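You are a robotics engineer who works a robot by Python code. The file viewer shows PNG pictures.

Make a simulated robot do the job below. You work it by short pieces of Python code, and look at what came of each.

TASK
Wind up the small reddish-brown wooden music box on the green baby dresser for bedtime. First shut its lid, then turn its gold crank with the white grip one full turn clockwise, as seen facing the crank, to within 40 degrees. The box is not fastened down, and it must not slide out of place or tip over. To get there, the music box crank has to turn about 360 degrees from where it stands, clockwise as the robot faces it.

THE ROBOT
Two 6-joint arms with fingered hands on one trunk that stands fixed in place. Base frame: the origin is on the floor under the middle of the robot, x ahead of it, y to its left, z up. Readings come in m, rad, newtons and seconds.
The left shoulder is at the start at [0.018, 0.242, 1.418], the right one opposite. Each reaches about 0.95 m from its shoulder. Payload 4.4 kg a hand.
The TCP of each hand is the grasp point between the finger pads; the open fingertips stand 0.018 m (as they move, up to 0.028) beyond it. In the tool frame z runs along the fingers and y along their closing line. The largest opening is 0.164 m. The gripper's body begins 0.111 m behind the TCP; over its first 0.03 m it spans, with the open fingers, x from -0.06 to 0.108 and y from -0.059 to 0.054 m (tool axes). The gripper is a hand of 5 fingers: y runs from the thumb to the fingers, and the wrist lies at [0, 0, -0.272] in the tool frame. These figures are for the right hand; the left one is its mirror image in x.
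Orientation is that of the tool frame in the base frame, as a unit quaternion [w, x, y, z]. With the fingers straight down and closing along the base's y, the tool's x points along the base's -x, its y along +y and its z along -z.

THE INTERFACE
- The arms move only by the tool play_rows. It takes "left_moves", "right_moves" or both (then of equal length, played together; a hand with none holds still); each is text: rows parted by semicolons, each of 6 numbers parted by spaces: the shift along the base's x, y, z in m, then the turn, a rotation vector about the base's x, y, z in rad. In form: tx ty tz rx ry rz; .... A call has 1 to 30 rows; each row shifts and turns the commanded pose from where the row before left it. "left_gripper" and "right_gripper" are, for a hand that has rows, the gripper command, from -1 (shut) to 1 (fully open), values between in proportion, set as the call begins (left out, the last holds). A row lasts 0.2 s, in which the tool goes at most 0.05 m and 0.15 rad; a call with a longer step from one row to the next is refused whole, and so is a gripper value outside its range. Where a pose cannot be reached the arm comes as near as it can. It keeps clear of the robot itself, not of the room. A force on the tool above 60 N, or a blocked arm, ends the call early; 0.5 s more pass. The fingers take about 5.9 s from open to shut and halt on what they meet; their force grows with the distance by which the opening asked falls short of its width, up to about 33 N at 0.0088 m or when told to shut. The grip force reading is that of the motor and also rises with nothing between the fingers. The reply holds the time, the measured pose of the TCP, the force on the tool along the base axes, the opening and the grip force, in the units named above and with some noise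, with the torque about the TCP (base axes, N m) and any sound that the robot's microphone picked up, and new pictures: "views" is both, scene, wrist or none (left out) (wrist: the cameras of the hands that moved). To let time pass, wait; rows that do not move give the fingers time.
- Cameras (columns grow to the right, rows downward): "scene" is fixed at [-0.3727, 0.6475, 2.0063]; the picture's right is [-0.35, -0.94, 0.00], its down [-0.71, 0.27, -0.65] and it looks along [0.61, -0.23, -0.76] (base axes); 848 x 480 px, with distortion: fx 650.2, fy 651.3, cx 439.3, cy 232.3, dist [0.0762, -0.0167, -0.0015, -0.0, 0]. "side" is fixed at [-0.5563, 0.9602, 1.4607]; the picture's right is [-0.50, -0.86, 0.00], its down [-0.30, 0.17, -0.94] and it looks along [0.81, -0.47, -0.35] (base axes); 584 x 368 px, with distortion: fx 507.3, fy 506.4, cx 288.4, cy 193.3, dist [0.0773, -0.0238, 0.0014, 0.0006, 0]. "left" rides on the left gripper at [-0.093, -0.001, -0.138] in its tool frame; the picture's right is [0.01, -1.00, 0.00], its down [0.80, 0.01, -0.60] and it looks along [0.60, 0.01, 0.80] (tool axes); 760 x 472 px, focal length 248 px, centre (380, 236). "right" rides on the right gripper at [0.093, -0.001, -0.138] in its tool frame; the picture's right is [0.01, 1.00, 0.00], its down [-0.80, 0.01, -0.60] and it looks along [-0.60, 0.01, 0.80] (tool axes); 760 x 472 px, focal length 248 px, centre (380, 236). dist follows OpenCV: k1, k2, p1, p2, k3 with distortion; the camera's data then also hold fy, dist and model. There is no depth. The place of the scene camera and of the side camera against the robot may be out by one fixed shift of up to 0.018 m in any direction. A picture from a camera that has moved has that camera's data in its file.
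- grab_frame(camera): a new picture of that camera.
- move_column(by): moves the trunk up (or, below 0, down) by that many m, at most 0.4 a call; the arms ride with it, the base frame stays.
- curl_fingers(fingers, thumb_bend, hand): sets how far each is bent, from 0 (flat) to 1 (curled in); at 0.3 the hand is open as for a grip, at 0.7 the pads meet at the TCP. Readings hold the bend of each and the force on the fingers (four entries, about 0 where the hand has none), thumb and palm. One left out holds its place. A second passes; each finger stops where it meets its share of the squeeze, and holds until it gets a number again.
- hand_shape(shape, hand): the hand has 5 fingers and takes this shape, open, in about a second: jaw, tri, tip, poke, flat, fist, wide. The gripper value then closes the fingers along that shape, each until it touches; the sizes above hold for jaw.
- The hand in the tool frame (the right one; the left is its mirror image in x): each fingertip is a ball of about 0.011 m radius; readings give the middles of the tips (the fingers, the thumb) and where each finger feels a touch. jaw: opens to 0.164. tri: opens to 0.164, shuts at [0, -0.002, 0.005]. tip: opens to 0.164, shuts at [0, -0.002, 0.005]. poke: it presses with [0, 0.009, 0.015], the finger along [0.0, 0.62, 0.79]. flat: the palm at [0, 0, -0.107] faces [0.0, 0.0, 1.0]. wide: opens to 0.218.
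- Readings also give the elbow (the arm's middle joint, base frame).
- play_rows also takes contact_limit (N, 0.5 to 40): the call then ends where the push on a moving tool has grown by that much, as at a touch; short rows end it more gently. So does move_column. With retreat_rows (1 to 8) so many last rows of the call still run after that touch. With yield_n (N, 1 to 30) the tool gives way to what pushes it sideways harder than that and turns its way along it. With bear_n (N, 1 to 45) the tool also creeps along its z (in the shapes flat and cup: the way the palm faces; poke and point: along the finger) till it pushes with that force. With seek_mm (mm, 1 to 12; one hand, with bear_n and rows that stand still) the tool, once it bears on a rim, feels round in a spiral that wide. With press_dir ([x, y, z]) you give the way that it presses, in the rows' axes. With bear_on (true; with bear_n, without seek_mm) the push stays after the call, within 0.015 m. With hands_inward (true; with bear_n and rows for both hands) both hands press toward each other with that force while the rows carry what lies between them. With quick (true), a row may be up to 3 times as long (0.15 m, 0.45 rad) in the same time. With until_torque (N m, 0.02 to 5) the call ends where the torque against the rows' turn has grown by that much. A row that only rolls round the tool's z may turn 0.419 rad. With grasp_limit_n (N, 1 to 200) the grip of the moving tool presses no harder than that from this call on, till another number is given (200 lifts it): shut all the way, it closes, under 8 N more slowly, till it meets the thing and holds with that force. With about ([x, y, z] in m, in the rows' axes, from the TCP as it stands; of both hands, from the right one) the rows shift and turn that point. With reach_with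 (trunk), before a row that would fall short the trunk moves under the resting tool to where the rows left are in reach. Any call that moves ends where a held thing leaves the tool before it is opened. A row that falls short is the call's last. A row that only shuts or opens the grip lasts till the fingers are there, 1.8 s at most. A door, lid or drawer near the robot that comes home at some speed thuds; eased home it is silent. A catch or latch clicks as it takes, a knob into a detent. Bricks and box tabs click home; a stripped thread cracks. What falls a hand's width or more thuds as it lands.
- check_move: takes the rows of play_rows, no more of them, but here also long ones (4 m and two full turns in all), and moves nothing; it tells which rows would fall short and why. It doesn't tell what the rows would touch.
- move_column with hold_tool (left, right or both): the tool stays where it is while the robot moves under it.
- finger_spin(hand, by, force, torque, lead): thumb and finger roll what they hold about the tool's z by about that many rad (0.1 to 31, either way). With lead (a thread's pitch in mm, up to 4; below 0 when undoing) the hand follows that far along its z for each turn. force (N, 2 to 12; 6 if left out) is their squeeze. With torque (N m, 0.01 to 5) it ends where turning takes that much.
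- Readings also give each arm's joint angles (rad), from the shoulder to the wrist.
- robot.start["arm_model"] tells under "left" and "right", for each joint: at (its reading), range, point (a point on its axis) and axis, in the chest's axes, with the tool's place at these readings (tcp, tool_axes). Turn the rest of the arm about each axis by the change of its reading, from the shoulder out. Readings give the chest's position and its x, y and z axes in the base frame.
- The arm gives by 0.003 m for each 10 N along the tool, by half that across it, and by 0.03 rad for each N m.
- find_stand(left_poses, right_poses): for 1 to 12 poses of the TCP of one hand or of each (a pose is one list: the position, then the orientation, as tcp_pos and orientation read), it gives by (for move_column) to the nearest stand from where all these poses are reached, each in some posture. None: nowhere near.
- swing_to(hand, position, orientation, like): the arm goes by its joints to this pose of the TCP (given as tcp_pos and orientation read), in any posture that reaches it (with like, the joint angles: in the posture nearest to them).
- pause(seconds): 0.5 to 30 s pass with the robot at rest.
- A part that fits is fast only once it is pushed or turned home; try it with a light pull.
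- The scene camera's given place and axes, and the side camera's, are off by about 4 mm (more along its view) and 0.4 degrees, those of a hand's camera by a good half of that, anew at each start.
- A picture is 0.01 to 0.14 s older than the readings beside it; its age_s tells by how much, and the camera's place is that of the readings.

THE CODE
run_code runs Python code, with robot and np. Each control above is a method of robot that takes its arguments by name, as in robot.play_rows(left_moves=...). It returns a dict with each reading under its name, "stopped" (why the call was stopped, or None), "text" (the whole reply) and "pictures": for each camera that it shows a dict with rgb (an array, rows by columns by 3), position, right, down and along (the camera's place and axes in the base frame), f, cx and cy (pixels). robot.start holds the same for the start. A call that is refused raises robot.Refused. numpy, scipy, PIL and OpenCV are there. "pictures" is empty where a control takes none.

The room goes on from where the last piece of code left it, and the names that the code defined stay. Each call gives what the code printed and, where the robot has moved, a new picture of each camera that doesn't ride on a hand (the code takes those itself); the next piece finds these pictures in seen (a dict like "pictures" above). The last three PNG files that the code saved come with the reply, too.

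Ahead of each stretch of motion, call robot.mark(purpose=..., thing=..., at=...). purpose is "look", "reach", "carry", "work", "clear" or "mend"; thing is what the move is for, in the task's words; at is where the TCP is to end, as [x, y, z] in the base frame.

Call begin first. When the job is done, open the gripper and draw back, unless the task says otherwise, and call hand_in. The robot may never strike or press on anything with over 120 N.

Request:
begin()

```text
The code runs in /workdir/runs/start0.
clock: 0.0
left_tcp_pos: [0.3715, 0.3943, 1.3015]
left_orientation: [0.0, 0.001, 1.0, 0.0]
left_wrist_force: [0.6, 0.6, 1.0]
left_moment: [-0.03, 0.03, -0.01]
left_grip_width: 0.1638
left_grasp_force: 0.1
left_shape: jaw
left_bend: [0.3, 0.3]
left_finger forces: [0.0, 0.0, 0.0, 0.0, 0.0, 0.0]
left_fingertips: [[-0.0422, 0.0929, 0.0063], [-0.0139, 0.0935, 0.0064], [0.0143, 0.093, 0.0058], [0.0439, 0.094, 0.0056], [0.0006, -0.0976, 0.0034]]
left_joint angles: [-0.066, 2.477, 0.0, 2.051, -0.749, 1.131, -1.272]
left_elbow: [0.064, 0.4615, 1.6945]
right_tcp_pos: [0.6621, -0.2423, 0.9598]
right_orientation: [-0.001, 0.0, 1.0, -0.001]
right_wrist_force: [0.0, 0.6, 0.0]
right_moment: [0.03, 0.01, -0.02]
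right_grip_width: 0.1637
right_grasp_force: 0.0
right_shape: jaw
right_bend: [0.3, 0.3]
right_finger forces: [0.0, 0.0, 0.1, 0.1, 0.0, 0.0]
right_fingertips: [[0.0426, 0.0936, 0.0071], [0.0142, 0.0931, 0.007], [-0.0142, 0.0932, 0.0069], [-0.0433, 0.0937, 0.0072], [-0.0003, -0.0957, 0.0043]]
right_joint angles: [0.885, 0.211, 0.0, 0.834, 0.244, -1.689, -1.468]
right_elbow: [0.3262, -0.2702, 1.226]
trunk travel left (down, up): [-0.67, 0.072]
chest position: [0.009, 0.0016, 1.418]
chest axes: [[1.0, 0.0, -0.0072], [0.0, 1.0, -0.0016], [0.0072, 0.0016, 1.0]]
at 0 s; pictures: scene, side
```

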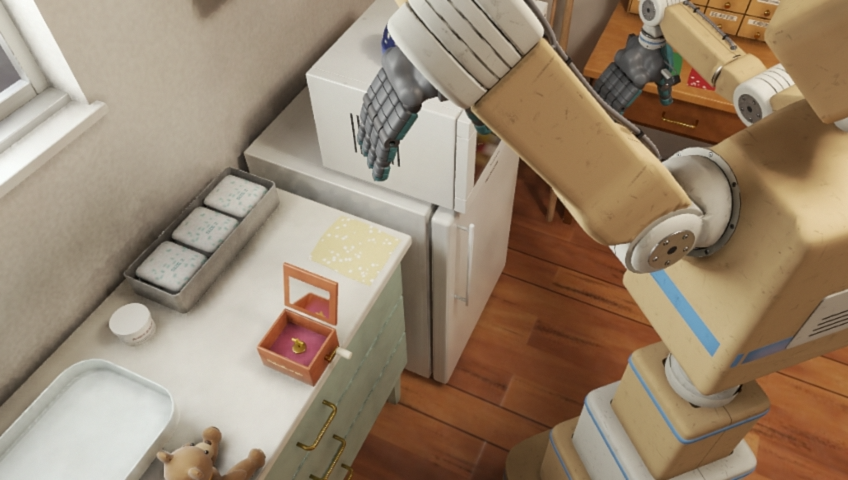

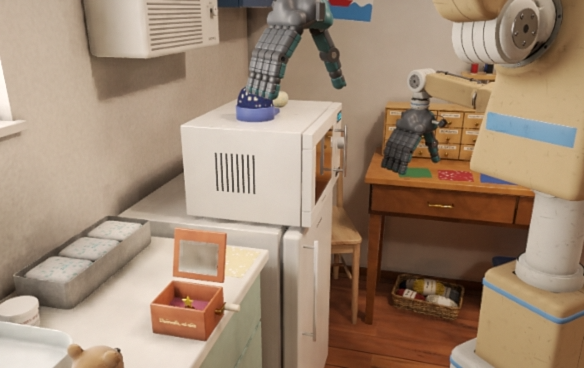

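```python
import cv2, json
from PIL import Image
print(robot.start.keys())
print(robot.start['arm_model'])
P={}
for c in ['scene','side','left','right']:
    r=robot.grab_frame(camera=c)
    p=r['pictures'][c]; P[c]=p
    print(c,{k:v for k,v in p.items() if k!='rgb'})
def crop(p,x0,y0,x1,y1,s,name):
    im=Image.fromarray(p['rgb'][y0:y1,x0:x1]).resize(((x1-x0)*s,(y1-y0)*s),Image.BICUBIC); im.save(name)
crop(P['scene'],240,250,370,400,7,'a.png')
crop(P['side'],135,215,255,350,8,'b.png')
Image.fromarray(P['left']['rgb']).save('c.png')
```

```text
dict_keys(['stopped', 'text', 'clock', 'left_tcp_pos', 'left_orientation', 'left_wrist_force', 'left_moment', 'left_grip_width', 'left_grasp_force', 'left_shape', 'left_bend', 'left_finger forces', 'left_fingertips', 'left_joint angles', 'left_elbow', 'right_tcp_pos', 'right_orientation', 'right_wrist_force', 'right_moment', 'right_grip_width', 'right_grasp_force', 'right_shape', 'right_bend', 'right_finger forces', 'right_fingertips', 'right_joint angles', 'right_elbow', 'trunk travel left (down, up)', 'chest position', 'chest axes', 'pictures', 'arm_model'])
{'left': {'at': [-0.06685, 2.47715, 0.0, 2.05006, -0.7484, 1.13167, -1.27165], 'range': [[-1.15192, 2.96706], [-0.40143, 2.56563], [0.0, 0.0], [0.03491, 2.51327], [-2.86234, 2.86234], [-2.00713, 2.00713], [-3.00197, 3.00197]], 'point': [[0.0115, 0.1682, 0.0014], [0.01, 0.2402, 0.0015], [0.0136, 0.3055, 0.0851], [0.0526, 0.4585, 0.2781], [0.1586, 0.4478, 0.2556], [0.3518, 0.3887, 0.1637], [0.3525, 0.3889, 0.1087]], 'axis': [[0.0018, -0.9549, -0.297], [0.9981, 0.0198, -0.0577], [0.0, 0.0, 0.0], [-0.0512, 0.7877, -0.6139], [-0.8703, 0.2663, 0.4143], [0.2958, 0.9552, 0.0074], [-0.0137, -0.0035, 0.9999]], 'slides': [False, False, False, False, False, False, False], 'tcp': [0.3555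, 0.3896, -0.1083], 'tool_axes': [[-0.9999, 0.0012, -0.0137], [0.0012, 1.0, 0.0035], [0.0137, 0.0035, -0.9999]]}, 'right': {'at': [0.88541, 0.21084, 0.0, 0.83374, 0.24417, -1.69018, -1.46852], 'range': [[-1.15192, 2.96706], [-0.40143, 2.56563], [0.0, 0.0], [0.03491, 2.51327], [-2.86234, 2.86234], [-2.00713, 2.00713], [-3.00197, 3.00197]], 'point': [[0.0115, -0.1726, 0.0009], [0.0279, -0.2423, 0.0083], [0.1101, -0.253, -0.0579], [0.3212, -0.2707, -0.1895], [0.4289, -0.2672, -0.2054], [0.6478, -0.2447, -0.1763], [0.6485, -0.2446, -0.2313]], 'axis': [[-0.0018, -0.9558, 0.294], [-0.6285, -0.2276, -0.7437], [0.0, 0.0, 0.0], [0.0675, -0.9686, 0.2394], [0.9862, 0.1012, 0.1312], [0.1021, -0.9948, -0.0003], [0.012, 0.0015, -0.9999]], 'slides': [False, False, False, False, False, False, False], 'tcp': [0.6511, -0.2443, -0.4483], 'tool_axes': [[-0.9999, 0.0, -0.012], [-0.0001, 1.0, 0.0015], [0.012, 0.0015, -0.9999]]}}
scene {'position': array([-0.3727,  0.6475,  2.0063]), 'right': array([-0.3511, -0.9363,  0.    ]), 'down': array([-0.7145,  0.268 , -0.6463]), 'along': array([ 0.6051, -0.2269, -0.7631]), 'f': 650.2, 'cx': 439.3, 'cy': 232.3, 'fy': 651.3, 'dist': array([ 0.0762, -0.0167, -0.0015, -0.    ,  0.    ]), 'model': 'radial', 'age_s': 0.061}
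side {'position': array([-0.5563,  0.9602,  1.4607]), 'right': array([-0.5042, -0.8636,  0.    ]), 'down': array([-0.2998,  0.175 , -0.9378]), 'along': array([ 0.8099, -0.4728, -0.3471]), 'f': 507.3, 'cx': 288.4, 'cy': 193.3, 'fy': 506.4, 'dist': array([ 0.0773, -0.0238,  0.0014,  0.0006,  0.    ]), 'model': 'radial', 'age_s': 0.084}
left {'position': array([0.4642, 0.393 , 1.4398]), 'right': array([-0.0142, -0.9999, -0.    ]), 'down': array([-0.8007,  0.0114,  0.5989]), 'along': array([-0.5988,  0.0086, -0.8008]), 'f': 247.6, 'cx': 380.0, 'cy': 236.0, 'age_s': 0.014}
right {'position': array([ 0.5692, -0.243 ,  1.0985]), 'right': array([-0.012 ,  0.9999, -0.0021]), 'down': array([0.8004, 0.0108, 0.5994]), 'along': array([ 0.5993,  0.0055, -0.8005]), 'f': 247.6, 'cx': 380.0, 'cy': 236.0, 'age_s': 0.042}
at 0 s; pictures: a.png, b.png, c.png
```

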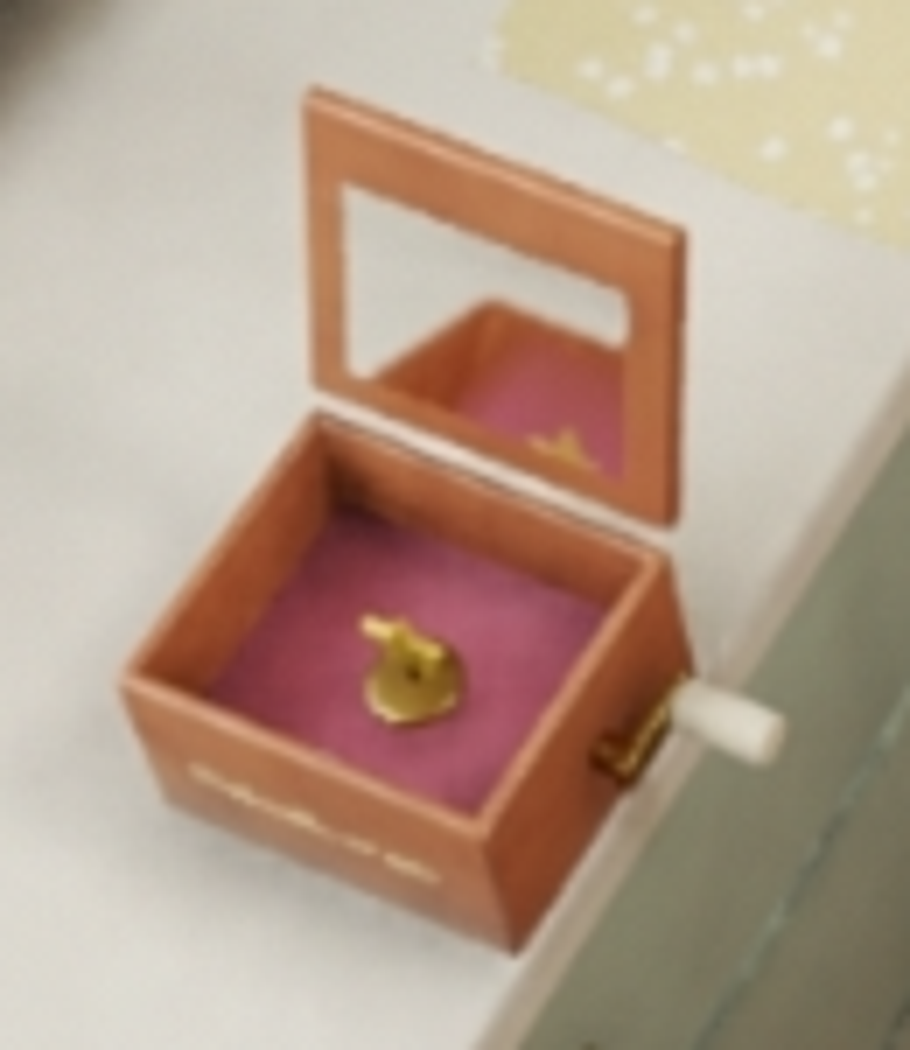

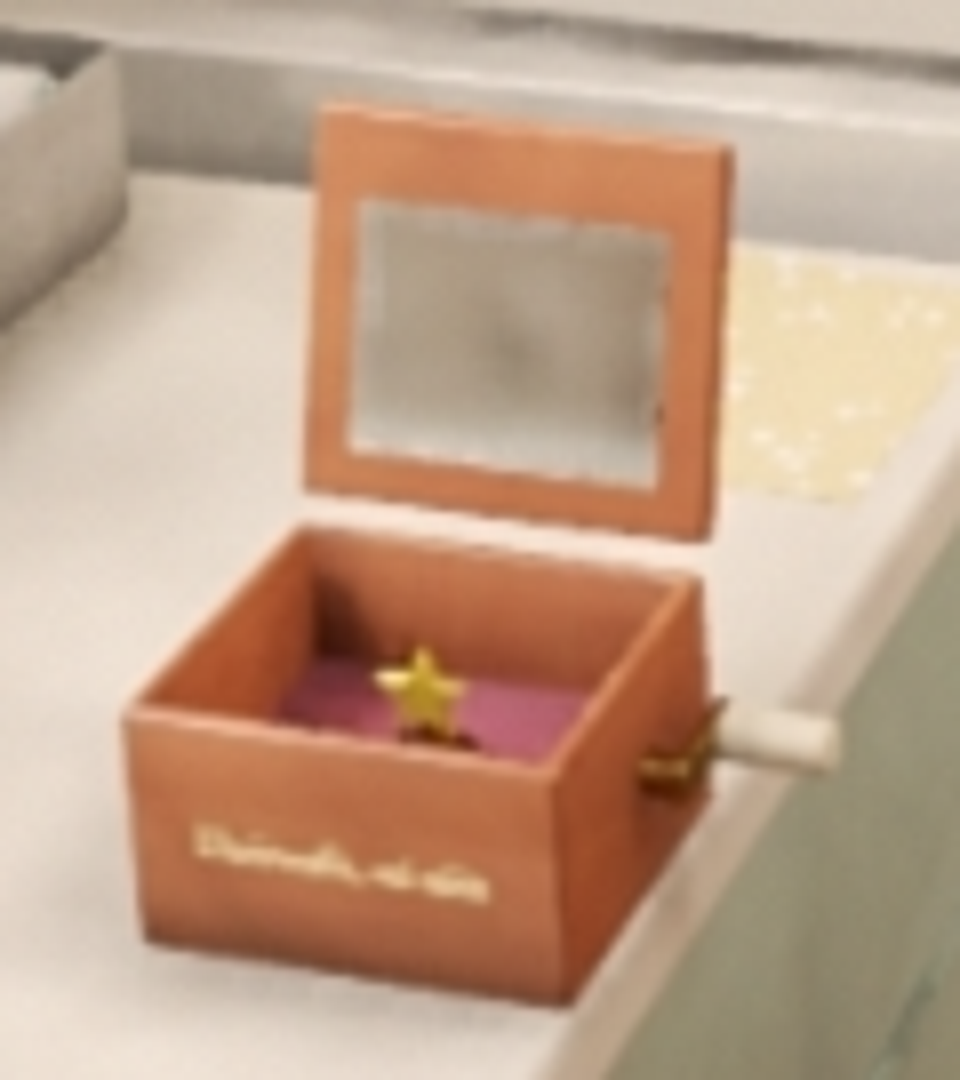

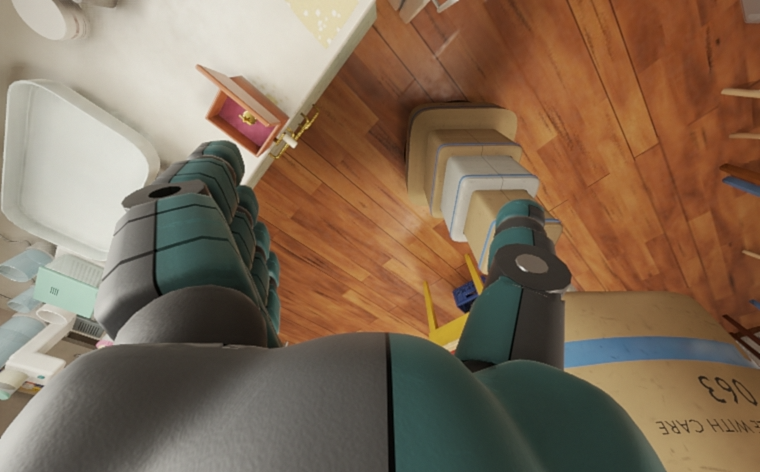

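```python
def avg(c,n=8):
    ims=[]
    for i in range(n):
        p=robot.grab_frame(camera=c)['pictures'][c]; ims.append(p['rgb'].astype(float))
    p=dict(p); p['rgb']=np.clip(np.mean(ims,0)+.5,0,255).astype(np.uint8); return p
P0={c:avg(c) for c in ['scene','side','left','right']}
def Kd(p):
    K=np.array([[p['f'],0,p['cx']],[0,p.get('fy',p['f']),p['cy']],[0,0,1.]]); d=np.array(p.get('dist',np.zeros(5)),float)
    return K,d
def Rm(p): return np.array([p['right'],p['down'],p['along']],float)
def proj(p,X):
    X=np.atleast_2d(X).astype(float); K,d=Kd(p)
    Xc=(X-p['position'])@Rm(p).T
    uv,_=cv2.projectPoints(Xc.reshape(-1,1,3),np.zeros(3),np.zeros(3),K,d)
    return uv.reshape(-1,2)
def ray(p,uv):
    K,d=Kd(p); n=cv2.undistortPoints(np.array(uv,float).reshape(1,1,2),K,d).ravel()
    v=Rm(p).T@np.array([n[0],n[1],1]); return np.array(p['position'],float),v/np.linalg.norm(v)
def tri(obs):
    A=np.zeros((3,3));b=np.zeros(3)
    for p,uv in obs:
        o,v=ray(p,uv);M=np.eye(3)-np.outer(v,v);A+=M;b+=M@o
    X=np.linalg.solve(A,b)
    return X,[np.round(proj(p,X)[0]-uv,1) for p,uv in obs]
def onz(p,uv,z):
    o,v=ray(p,uv); return o+v*(z-o[2])/v[2]
crop(P0['scene'],240,250,370,400,7,'a.png')
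crop(P0['side'],135,215,255,350,8,'b.png')
crop(P0['left'],185,50,325,170,8,'c.png')
print(robot.grab_frame(camera='left')['text'])
```

```text
taken
at 0 s; pictures: a.png, b.png, c.png
```

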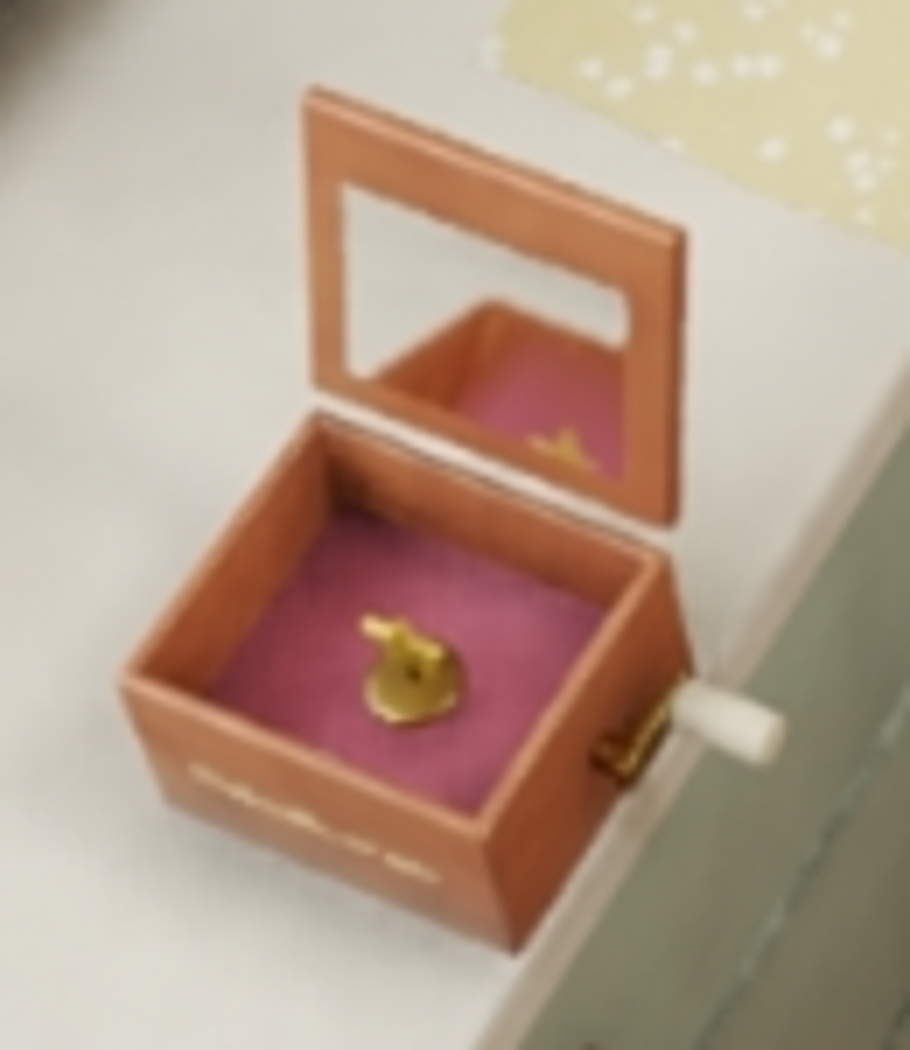

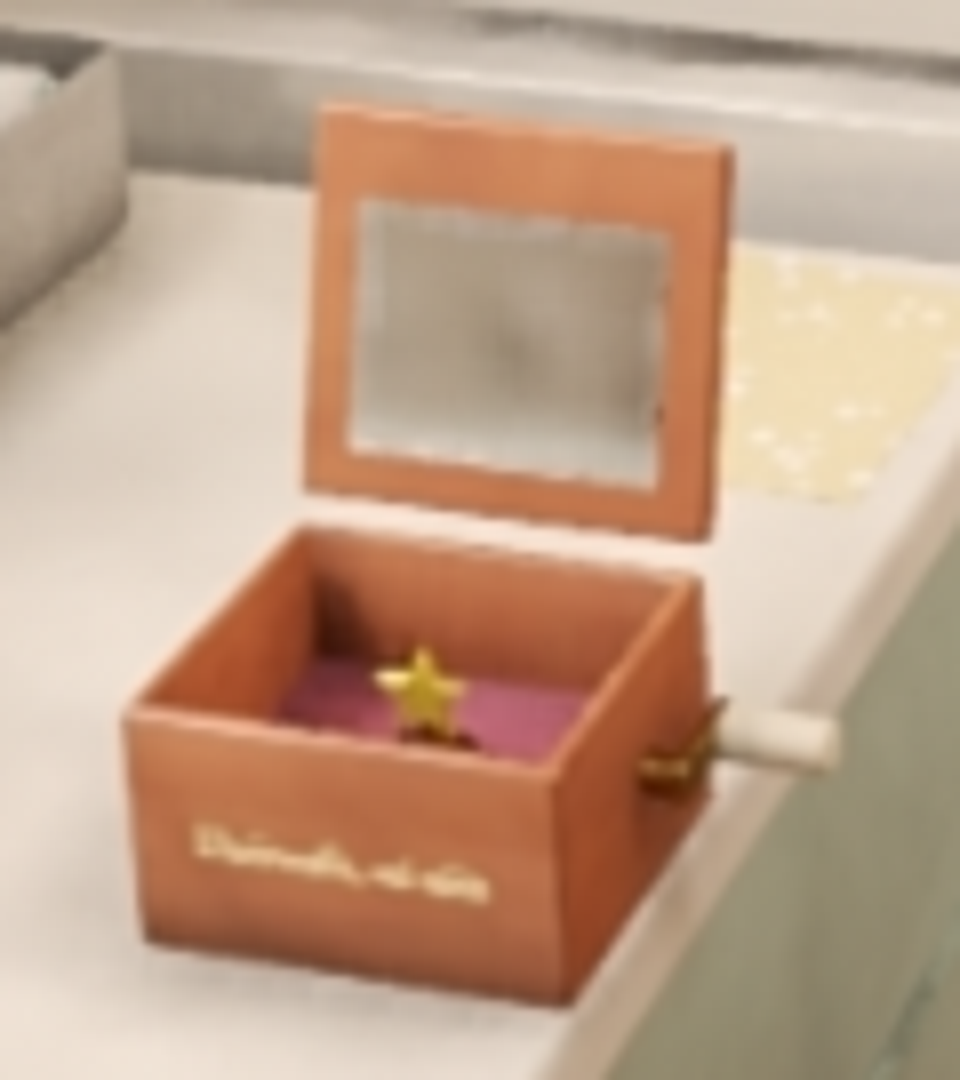

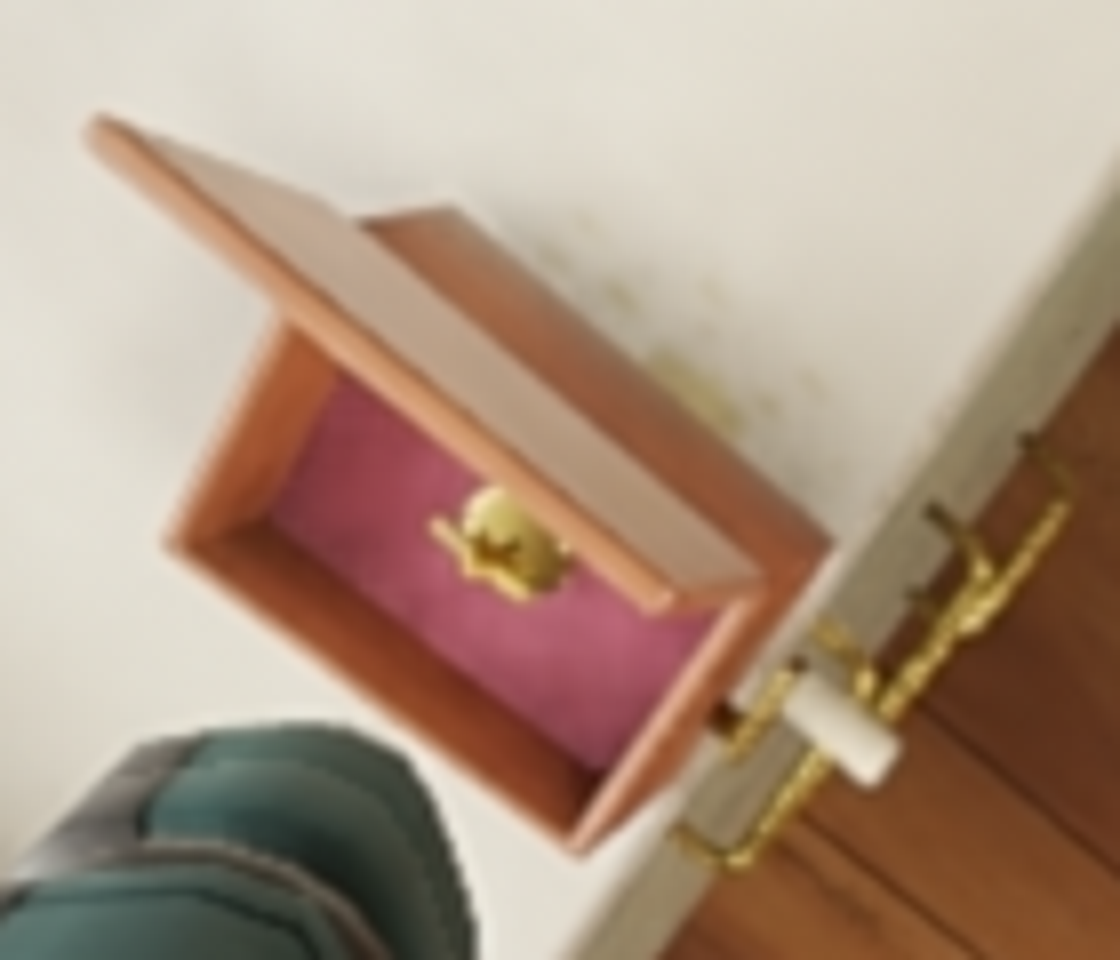

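```python
from scipy.optimize import least_squares
from scipy.spatial.transform import Rotation as Rot
np.set_printoptions(precision=4,suppress=True,linewidth=150)
def cv(d,x0,y0,s): return {k:np.array([x0+u/s,y0+v/s]) for k,(u,v) in d.items()}
O={'scene':cv(dict(FTL=(122,682),FTR=(483,835),BTL=(316,412),BTR=(668,553),FBL=(168,800),FBR=(515,955),LTL=(305,97),LTR=(677,240),LBL=(313,386),LBR=(670,528),GE=(768,742),GB=(685,705),S=(600,750)),240,250,7),
'side':cv(dict(FTL=(124,712),FTR=(553,775),BTL=(300,527),BTR=(700,575),FBL=(145,940),FBR=(567,1008),LTL=(320,105),LTR=(725,148),LBL=(303,490),LBR=(705,541),GE=(830,742),GB=(722,730),S=(643,768)),135,215,8),
'left':cv(dict(FTL=(163,543),FTR=(577,858),LTL=(85,135),LTR=(655,615),BBL=(455,205),BBR=(835,545),GE=(885,768),GB=(800,695),S=(718,715)),185,50,8)}
for k in O['scene']:
    obs=[(P0[c],O[c][k]) for c in O if k in O[c]]
    print(k,*tri(obs), tri(obs[:2])[0])
```

```text
FTL [0.3602 0.7501 0.8903] [array([-0.1,  0.9]), array([-0.3, -0.8]), array([ 0.4, -0.3])] [0.3644 0.7494 0.8861]
FTR [0.2779 0.6682 0.891 ] [array([-0.3,  1.1]), array([-0.7, -1. ]), array([ 1. , -0.1])] [0.2821 0.6664 0.8859]
BTL [0.4354 0.6808 0.8839] [array([0.4, 0.2]), array([-0.4, -0.1])] [0.4354 0.6808 0.8839]
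BTR [0.3508 0.5972 0.8864] [array([0.4, 0.2]), array([-0.4, -0.1])] [0.3508 0.5972 0.8864]
FBL [0.3659 0.7498 0.817 ] [array([0.5, 0.2]), array([-0.5, -0.1])] [0.3659 0.7498 0.817 ]
FBR [0.281  0.6672 0.8185] [array([0.7, 0.3]), array([-0.7, -0.2])] [0.281  0.6672 0.8185]
LTL [0.4502 0.6604 1.0039] [array([-0.3,  1.3]), array([-0.1, -1. ]), array([ 0.5, -0.8])] [0.4568 0.6589 0.9989]
LTR [0.3667 0.5781 1.0051] [array([-0.7,  1.2]), array([-0.5, -1.1]), array([ 1.7, -0.2])] [0.3725 0.5752 0.9997]
LBL [0.4367 0.6791 0.8945] [array([0.6, 0.2]), array([-0.6, -0.2])] [0.4367 0.6791 0.8945]
LBR [0.3527 0.5948 0.8953] [array([0.5, 0.2]), array([-0.5, -0.1])] [0.3527 0.5948 0.8953]
GE [0.2934 0.5866 0.8643] [array([0., 1.]), array([-0.7, -0.8]), array([ 0.6, -0.2])] [0.297  0.5849 0.8602]
GB [0.3139 0.6066 0.8632] [array([-0.6,  1.1]), array([ 0.1, -0.9]), array([ 0.4, -0.4])] [0.3193 0.6048 0.8575]
S [0.3086 0.6317 0.8628] [array([-0.2,  1. ]), array([-0.1, -0.8]), array([ 0.2, -0.4])] [0.3131 0.6304 0.8582]
at 0 s; pictures: none, as the robot has not moved
```

```python
def model(q):
    cx,cy,z0,yaw,W,D,H,la,L,hg,hb,sz,sx,gx,gz,g0,g1=q
    # u: toward crank (box's right); b: toward back/hinge
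    u=np.array([np.cos(yaw),np.sin(yaw),0]); z=np.array([0,0,1.]); b=np.cross(z,u); c=np.array([cx,cy,z0])
    M={}
    for fn,fs in (('F',-1),('B',1)):
        for tn,ts in (('T',1),('B',0)):
            for ln,ls in (('L',-1),('R',1)):
                M[fn+tn+ln]=c+fs*D/2*b+ts*H*z+ls*W/2*u
    d=-b*np.cos(la)+z*np.sin(la)
    for ln in 'LR':
        M['LB'+ln]=M['BT'+ln]+hg*z+hb*b; M['LT'+ln]=M['LB'+ln]+L*d
    M['S']=c+W/2*u+sz*z+sx*b
    M['GB']=c+(W/2+g0)*u+gz*z+gx*b; M['GE']=c+(W/2+g1)*u+gz*z+gx*b
    return M,u,b
def adj(p,t,r):
    p=dict(p); R=Rot.from_rotvec(r).as_matrix()
    p['position']=np.array(p['position'])+t
    for k in('right','down','along'): p[k]=R@np.array(p[k])
    return p
def cams(x):
    sh=x[17:20]
    return {'scene':adj(P0['scene'],sh+x[20:23],x[23:26]),'side':adj(P0['side'],sh+x[26:29],x[29:32]),'left':adj(P0['left'],x[32:35],x[35:38])}
def res(x):
    M,_,_=model(x[:17]); C=cams(x); r=[]
    for c in O:
        for k,uv in O[c].items(): r+=list((proj(C[c],M[k])[0]-uv)/0.5)
    r+=list(x[17:20]/0.008)+list(x[20:23]/.003)+list(x[23:26]/.005)+list(x[26:29]/.003)+list(x[29:32]/.005)+list(x[32:35]/.002)+list(x[35:38]/.003)
    return np.array(r)
x0=np.r_[0.357,0.674,0.82,np.radians(225),0.118,0.1,0.068,1.85,0.11,0.01,0.002,0.04,0,0.022,0.04,0.015,0.045,np.zeros(21)]
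s=least_squares(res,x0); x=s.x
print(dict(zip('cx,cy,z0,yaw,W,D,H,la,L,hg,hb,sz,sx,gx,gz,g0,g1'.split(','),np.round(x[:17],4))),np.degrees(x[3]),np.degrees(x[7]))
print(x[17:].reshape(-1,3), np.sqrt(np.mean(s.fun**2)))
print(np.sqrt(np.diag(np.linalg.inv(s.jac.T@s.jac)))[:20])
M,u,b=model(x[:17]); C=cams(x)
for k in M: print(k,M[k])
def Rq(q): return Rot.from_quat([q[1],q[2],q[3],q[0]]).as_matrix()
def qR(R):
    q=Rot.from_matrix(R).as_quat(); return [q[3],q[0],q[1],q[2]]
def tips(r,h): return np.array(r[h+'_tcp_pos'])+np.array(r[h+'_fingertips'])@Rq(r[h+'_orientation']).T
def show(p,pts,box,s,name,lines=[]):
    x0,y0,x1,y1=box
    im=np.array(Image.fromarray(p['rgb'][y0:y1,x0:x1]).resize(((x1-x0)*s,(y1-y0)*s),Image.BICUBIC))
    f=lambda X:tuple(int(round(v)) for v in (proj(p,X)[0]-[x0,y0])*s)
    for X in pts: cv2.circle(im,f(X),3,(255,0,0),-1)
    for A,B in lines: cv2.line(im,f(A),f(B),(0,0,255),1)
    Image.fromarray(im).save(name)
T=list(tips(robot.start,'left'))+list(tips(robot.start,'right'))
show(C['scene'],T,(330,0,720,200),3,'a.png')
show(C['side'],T,(220,0,480,190),4,'b.png')
Image.fromarray(P0['right']['rgb']).save('c.png')
```

```text
{'cx': np.float64(0.3525), 'cy': np.float64(0.6793), 'z0': np.float64(0.821), 'yaw': np.float64(3.9251), 'W': np.float64(0.1175), 'D': np.float64(0.0968), 'H': np.float64(0.0676), 'la': np.float64(1.8329), 'L': np.float64(0.1077), 'hg': np.float64(0.0095), 'hb': np.float64(0.0029), 'sz': np.float64(0.0372), 'sx': np.float64(0.0008), 'gx': np.float64(0.0213), 'gz': np.float64(0.0398), 'g0': np.float64(0.017), 'g1': np.float64(0.0454)} 224.8930123260843 105.01838759907515
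[[-0.0008  0.0051 -0.0028]
 [ 0.      0.0005 -0.0007]
 [-0.0005  0.0006  0.0003]
 [-0.0001  0.0003  0.0003]
 [ 0.0017 -0.0032 -0.0016]
 [ 0.0001 -0.0003  0.0002]
 [ 0.0031 -0.0032  0.0011]] 0.6991526620086779
[0.0025 0.0032 0.0055 0.0039 0.0009 0.0009 0.001  0.0109 0.0013 0.0011 0.001  0.0013 0.0008 0.0007 0.0012 0.0007 0.0008 0.0065 0.0048 0.0046]
FTL [0.36   0.7551 0.8886]
FTR [0.2767 0.6721 0.8886]
FBL [0.36   0.7551 0.821 ]
FBR [0.2767 0.6721 0.821 ]
BTL [0.4283 0.6865 0.8886]
BTR [0.345  0.6036 0.8886]
BBL [0.4283 0.6865 0.821 ]
BBR [0.345  0.6036 0.821 ]
LBL [0.4303 0.6844 0.8982]
LTL [0.45   0.6647 1.0021]
LBR [0.3471 0.6015 0.8982]
LTR [0.3668 0.5817 1.0021]
S [0.3114 0.6373 0.8582]
GB [0.3139 0.6108 0.8608]
GE [0.2938 0.5907 0.8608]
at 0 s; pictures: a.png, b.png, c.png
```

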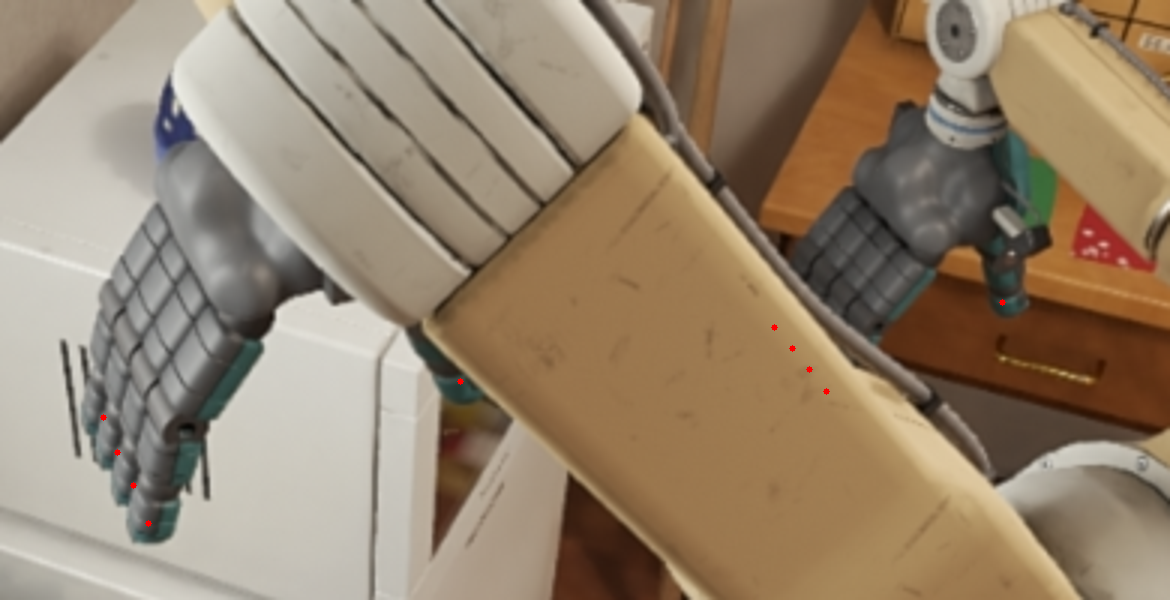

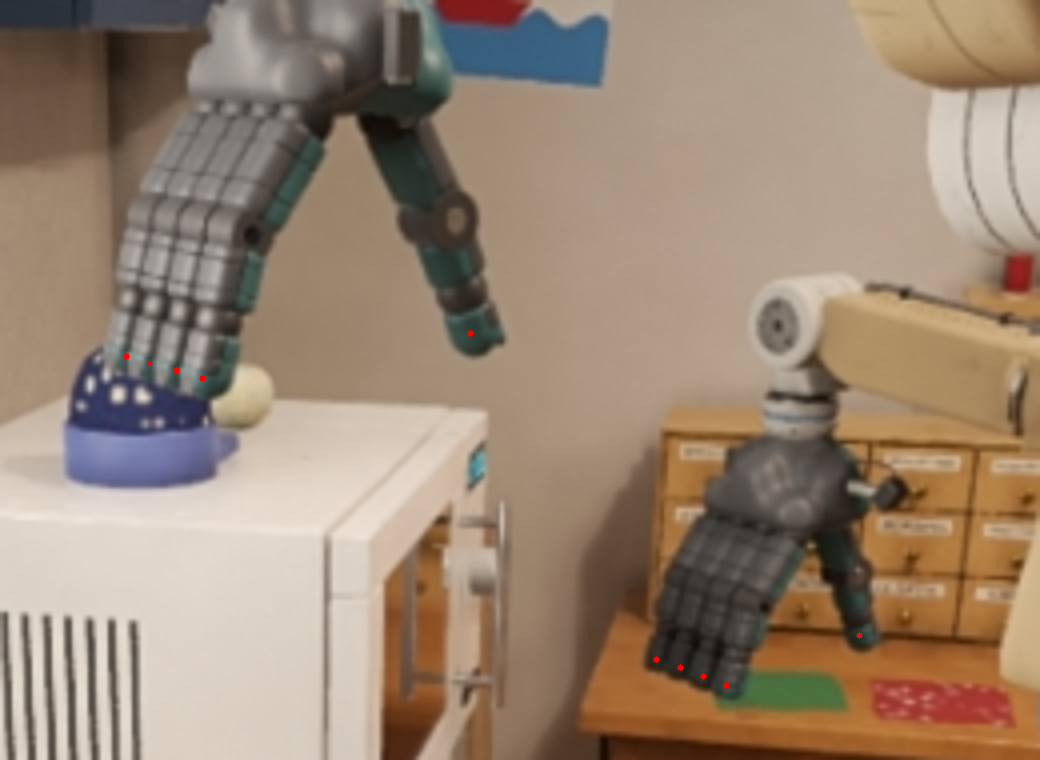

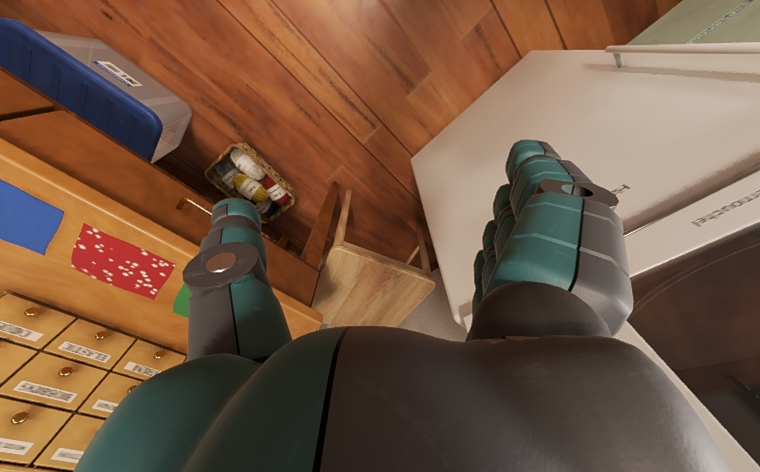

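```python
import time
Z=np.array([0,0,1.])
def frame(z,y):
    z=np.array(z,float);z/=np.linalg.norm(z); y=np.array(y,float); y=y-z*(y@z); y/=np.linalg.norm(y)
    return np.column_stack([np.cross(y,z),y,z])
G=(M['GB']+M['GE'])/2
def fs(hand,poses):
    try:
        r=robot.find_stand(**{hand+'_poses':[list(map(float,p))+list(map(float,qR(R))) for p,R in poses]})
        return r['text']
    except robot.Refused as e: return 'REF '+str(e)
t=time.time()
for name,zz in [('-u',-u),('y',[0,1,0]),('y-dn',[0,1,-0.5]),('-u dn',-u-0.6*Z),('ymx',[-0.4,1,-0.2]),('mid',[0.35,1,-0.2])]:
    for yn,yy in [('up',Z),('dn',-Z),('b',b),('-b',-b)]:
        print('right',name,yn,fs('right',[(G,frame(zz,yy))]))
print(time.time()-t)
```

```text
right -u up by: None
right -u dn by: None
right -u b by: None
right -u -b by: None
right y up by: None
right y dn by: None
right y b by: None
right y -b by: None
right y-dn up by: None
right y-dn dn by: None
right y-dn b by: None
right y-dn -b by: None
right -u dn up by: None
right -u dn dn by: None
right -u dn b by: None
right -u dn -b by: None
right ymx up by: None
right ymx dn by: None
right ymx b by: None
right ymx -b by: None
right mid up by: None
right mid dn by: None
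right mid b by: None
right mid -b by: None
3.7609670162200928
at 0 s; pictures: scene, side
```

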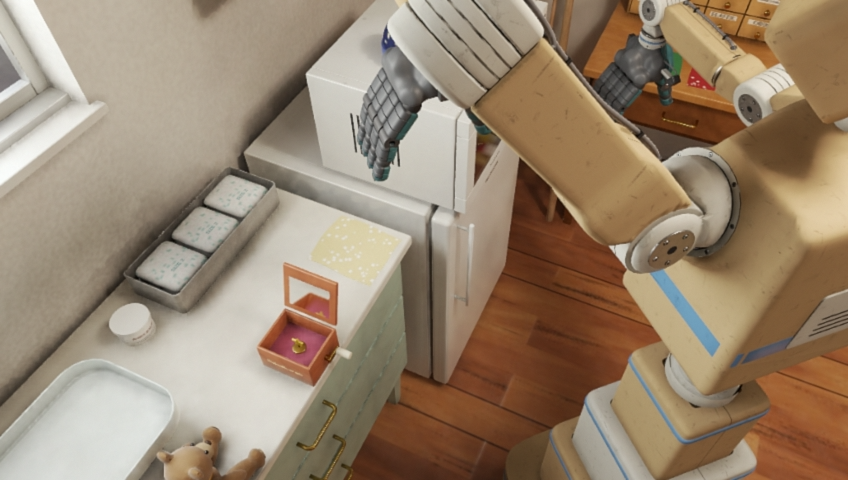

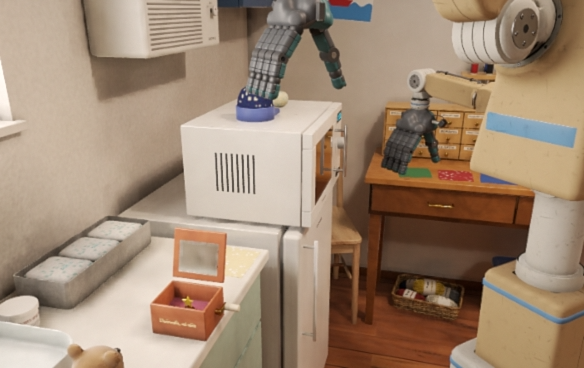

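```python
AM=robot.start['arm_model']
def fk(q,hand='left',r=None,full=False,dz=0):
    r=r or robot.start
    m=AM[hand]; R=np.eye(3); t=np.zeros(3); pts=[]
    for i in range(7):
        p=np.array(m['point'][i]); a=np.array(m['axis'][i])
        pts.append(R@p+t)
        if np.linalg.norm(a)>0:
            Ri=Rot.from_rotvec(a/np.linalg.norm(a)*(q[i]-m['at'][i])).as_matrix()
            t=t+R@(p-Ri@p); R=R@Ri
    tcp=R@np.array(m['tcp'])+t; Rt=R@np.array(m['tool_axes']).T
    Rc=np.array(r['chest axes']).T; pc=np.array(r['chest position'])+[0,0,dz]
    if full: return Rc@tcp+pc,Rc@Rt,np.array(pts)@Rc.T+pc
    return Rc@tcp+pc,Rc@Rt
q0=np.array(robot.start['left_joint angles'])
print(fk(q0,full=True))
idx=[0,1,3,4,5,6]; rng=np.array(AM['left']['range'])
def ik(p,R,qi,r=None,dz=0):
    def f(v):
        q=np.zeros(7);q[idx]=v; pp,RR=fk(q,r=r,dz=dz)
        return np.r_[pp-p,0.3*Rot.from_matrix(RR@R.T).as_rotvec()]
    s=least_squares(f,np.clip(np.array(qi)[idx],rng[idx,0]+1e-3,rng[idx,1]-1e-3),bounds=(rng[idx,0],rng[idx,1]),max_nfev=60)
    q=np.zeros(7);q[idx]=s.x; return q,np.linalg.norm(s.fun)
def allik(p,R,n=14,dz=0):
    out=[];g=np.random.default_rng(0)
    for i in range(n):
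        q,e=ik(p,R,q0 if i==0 else g.uniform(rng[:,0],rng[:,1]),dz=dz)
        if e<1e-3 and not any(np.abs(q-o).max()<0.05 for o in out): out.append(q)
    return out
for name,zz in [('-u',-u),('-u dn20',-u-0.36*Z),('-u dn45',-u-Z),('down',-Z-0.001*u)]:
    for yn,yy in [('up',Z-u),('b',b),('-b',-b)]:
        R=frame(zz,yy)
        print('left',name,yn,fs('left',[(G,R)]))
        for q in allik(G,R,8): print('    ',np.round(q,2),fk(q,full=True)[2][3])
```

```text
(array([0.3638, 0.3908, 1.3066]), array([[-1.    ,  0.0026,  0.0074],
       [ 0.0026,  1.    ,  0.002 ],
       [-0.0074,  0.002 , -1.    ]]), array([[0.0205, 0.1698, 1.419 ],
       [0.019 , 0.2418, 1.419 ],
       [0.0232, 0.3072, 1.5025],
       [0.0634, 0.4606, 1.695 ],
       [0.1693, 0.4497, 1.6718],
       [0.3618, 0.3903, 1.5786],
       [0.3621, 0.3904, 1.5236]]))
left -u up by: -0.1
     [-0.41  0.29  0.    1.22 -2.05 -0.86  2.64] [-0.1028  0.3369  1.0987]
     [-0.41  0.29  0.    1.22  1.09  0.86 -0.5 ] [-0.1027  0.3369  1.0987]
left -u b by: -0.1
     [-0.41  0.29  0.    1.22 -2.05 -0.86  1.07] [-0.1027  0.3368  1.0987]
left -u -b by: -0.1
     [-0.41  0.29  0.    1.22 -2.05 -0.86 -2.08] [-0.1027  0.3369  1.0987]
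     [-0.41  0.29  0.    1.22  1.09  0.86  1.07] [-0.1027  0.3369  1.0987]
left -u dn20 up by: 0.0
     [-0.55  0.39  0.    1.62 -1.24 -0.59  1.93] [-0.1484  0.3643  1.129 ]
left -u dn20 b by: 0.0
     [-0.55  0.39  0.    1.62 -1.24 -0.59  0.35] [-0.1484  0.3642  1.129 ]
left -u dn20 -b by: 0.0
     [-0.55  0.39  0.    1.62 -1.24 -0.59 -2.79] [-0.1484  0.3643  1.129 ]
     [-0.55  0.39  0.    1.62  1.9   0.59  0.35] [-0.1484  0.3643  1.129 ]
left -u dn45 up by: 0.0
     [-0.55  0.67  0.    1.85 -0.13 -0.82  1.21] [-0.1365  0.4498  1.1749]
left -u dn45 b by: 0.0
     [-0.55  0.67  0.    1.85 -0.13 -0.82 -0.37] [-0.1365  0.4497  1.1748]
left -u dn45 -b by: 0.0
     [-0.55  0.67  0.    1.85 -0.13 -0.82  2.78] [-0.1365  0.4497  1.1749]
left down up by: 0.0
     [-0.19  0.98  0.    1.49 -2.14  1.35 -2.48] [-0.0051  0.5358  1.2219]
left down b by: 0.0
     [-0.19  0.98  0.    1.49 -2.14  1.35  2.23] [-0.0051  0.5358  1.2218]
left down -b by: 0.0
     [-0.19  0.98  0.    1.49 -2.14  1.34 -0.91] [-0.0052  0.5358  1.2219]
at 0 s; pictures: scene, side
```

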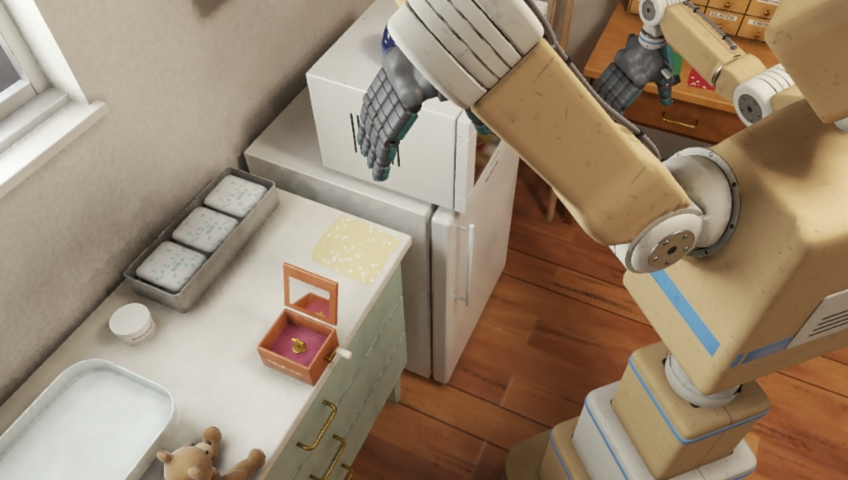

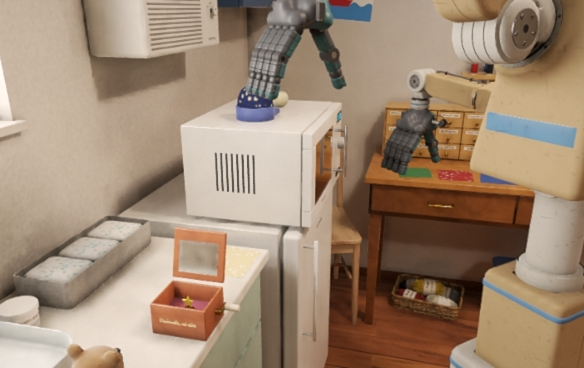

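```python
for n,a,c in [('dresser corner',(411,237),(268,251)),('mw top back',(307,73),(181,126)),('mw bottom front',(466,213),(314,227)),('fridge door top',(446,226),(296,236)),('tray corner',(275,183),(151,222)),('jar top',(130,320),(17,305)),('mw bottom back',(323,166),(189,214))]:
    print(n,*tri([(C['scene'],np.array(a,float)),(C['side'],np.array(c,float))]))
for n,a in [('edge1',(262,479)),('edge2',(411,237)),('teddy foot',(256,459)),('teddy',(190,465)),('cloth',(355,250))]:
    X=onz(C['scene'],a,0.821); print(n,X,(X-M['S'])@u,(X-M['S'])@b)
crop(P0['scene'],0,0,848,480,2,'a.png'); crop(P0['side'],0,0,584,368,3,'b.png');crop(P0['left'],0,0,760,472,2,'c.png')
```

```text
dresser corner [0.5791 0.3679 0.8133] [array([-0.2, -0. ]), array([0.1, 0. ])]
mw top back [0.838  0.506  1.1366] [array([0.1, 0. ]), array([-0.1, -0. ])]
mw bottom front [0.5584 0.2328 0.8653] [array([1.4, 0.6]), array([-1.2, -0.4])]
fridge door top [0.5528 0.2904 0.8513] [array([-0.7, -0.3]), array([0.6, 0.2])]
tray corner [0.795  0.6321 0.8818] [array([1.2, 0.4]), array([-1. , -0.3])]
jar top [0.5222 0.9818 0.8748] [array([-0.7, -0. ]), array([0.7, 0.1])]
mw bottom back [0.8259 0.5092 0.8691] [array([1.1, 0.4]), array([-0.9, -0.3])]
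edge1 [0.1343 0.7997 0.821 ] 0.010901011925677549 -0.24007341452771164
edge2 [0.5726 0.3694 0.821 ] 0.004114692733576248 0.374086794822356
teddy foot [0.1739 0.8035 0.821 ] -0.019828406439902573 -0.2148363257072832
teddy [0.2059 0.9151 0.821 ] -0.12128197799415276 -0.2712999138086623
cloth [0.5809 0.504  0.821 ] -0.0968138858364045 0.28464346676217817
at 0 s; pictures: a.png, b.png, c.png
```

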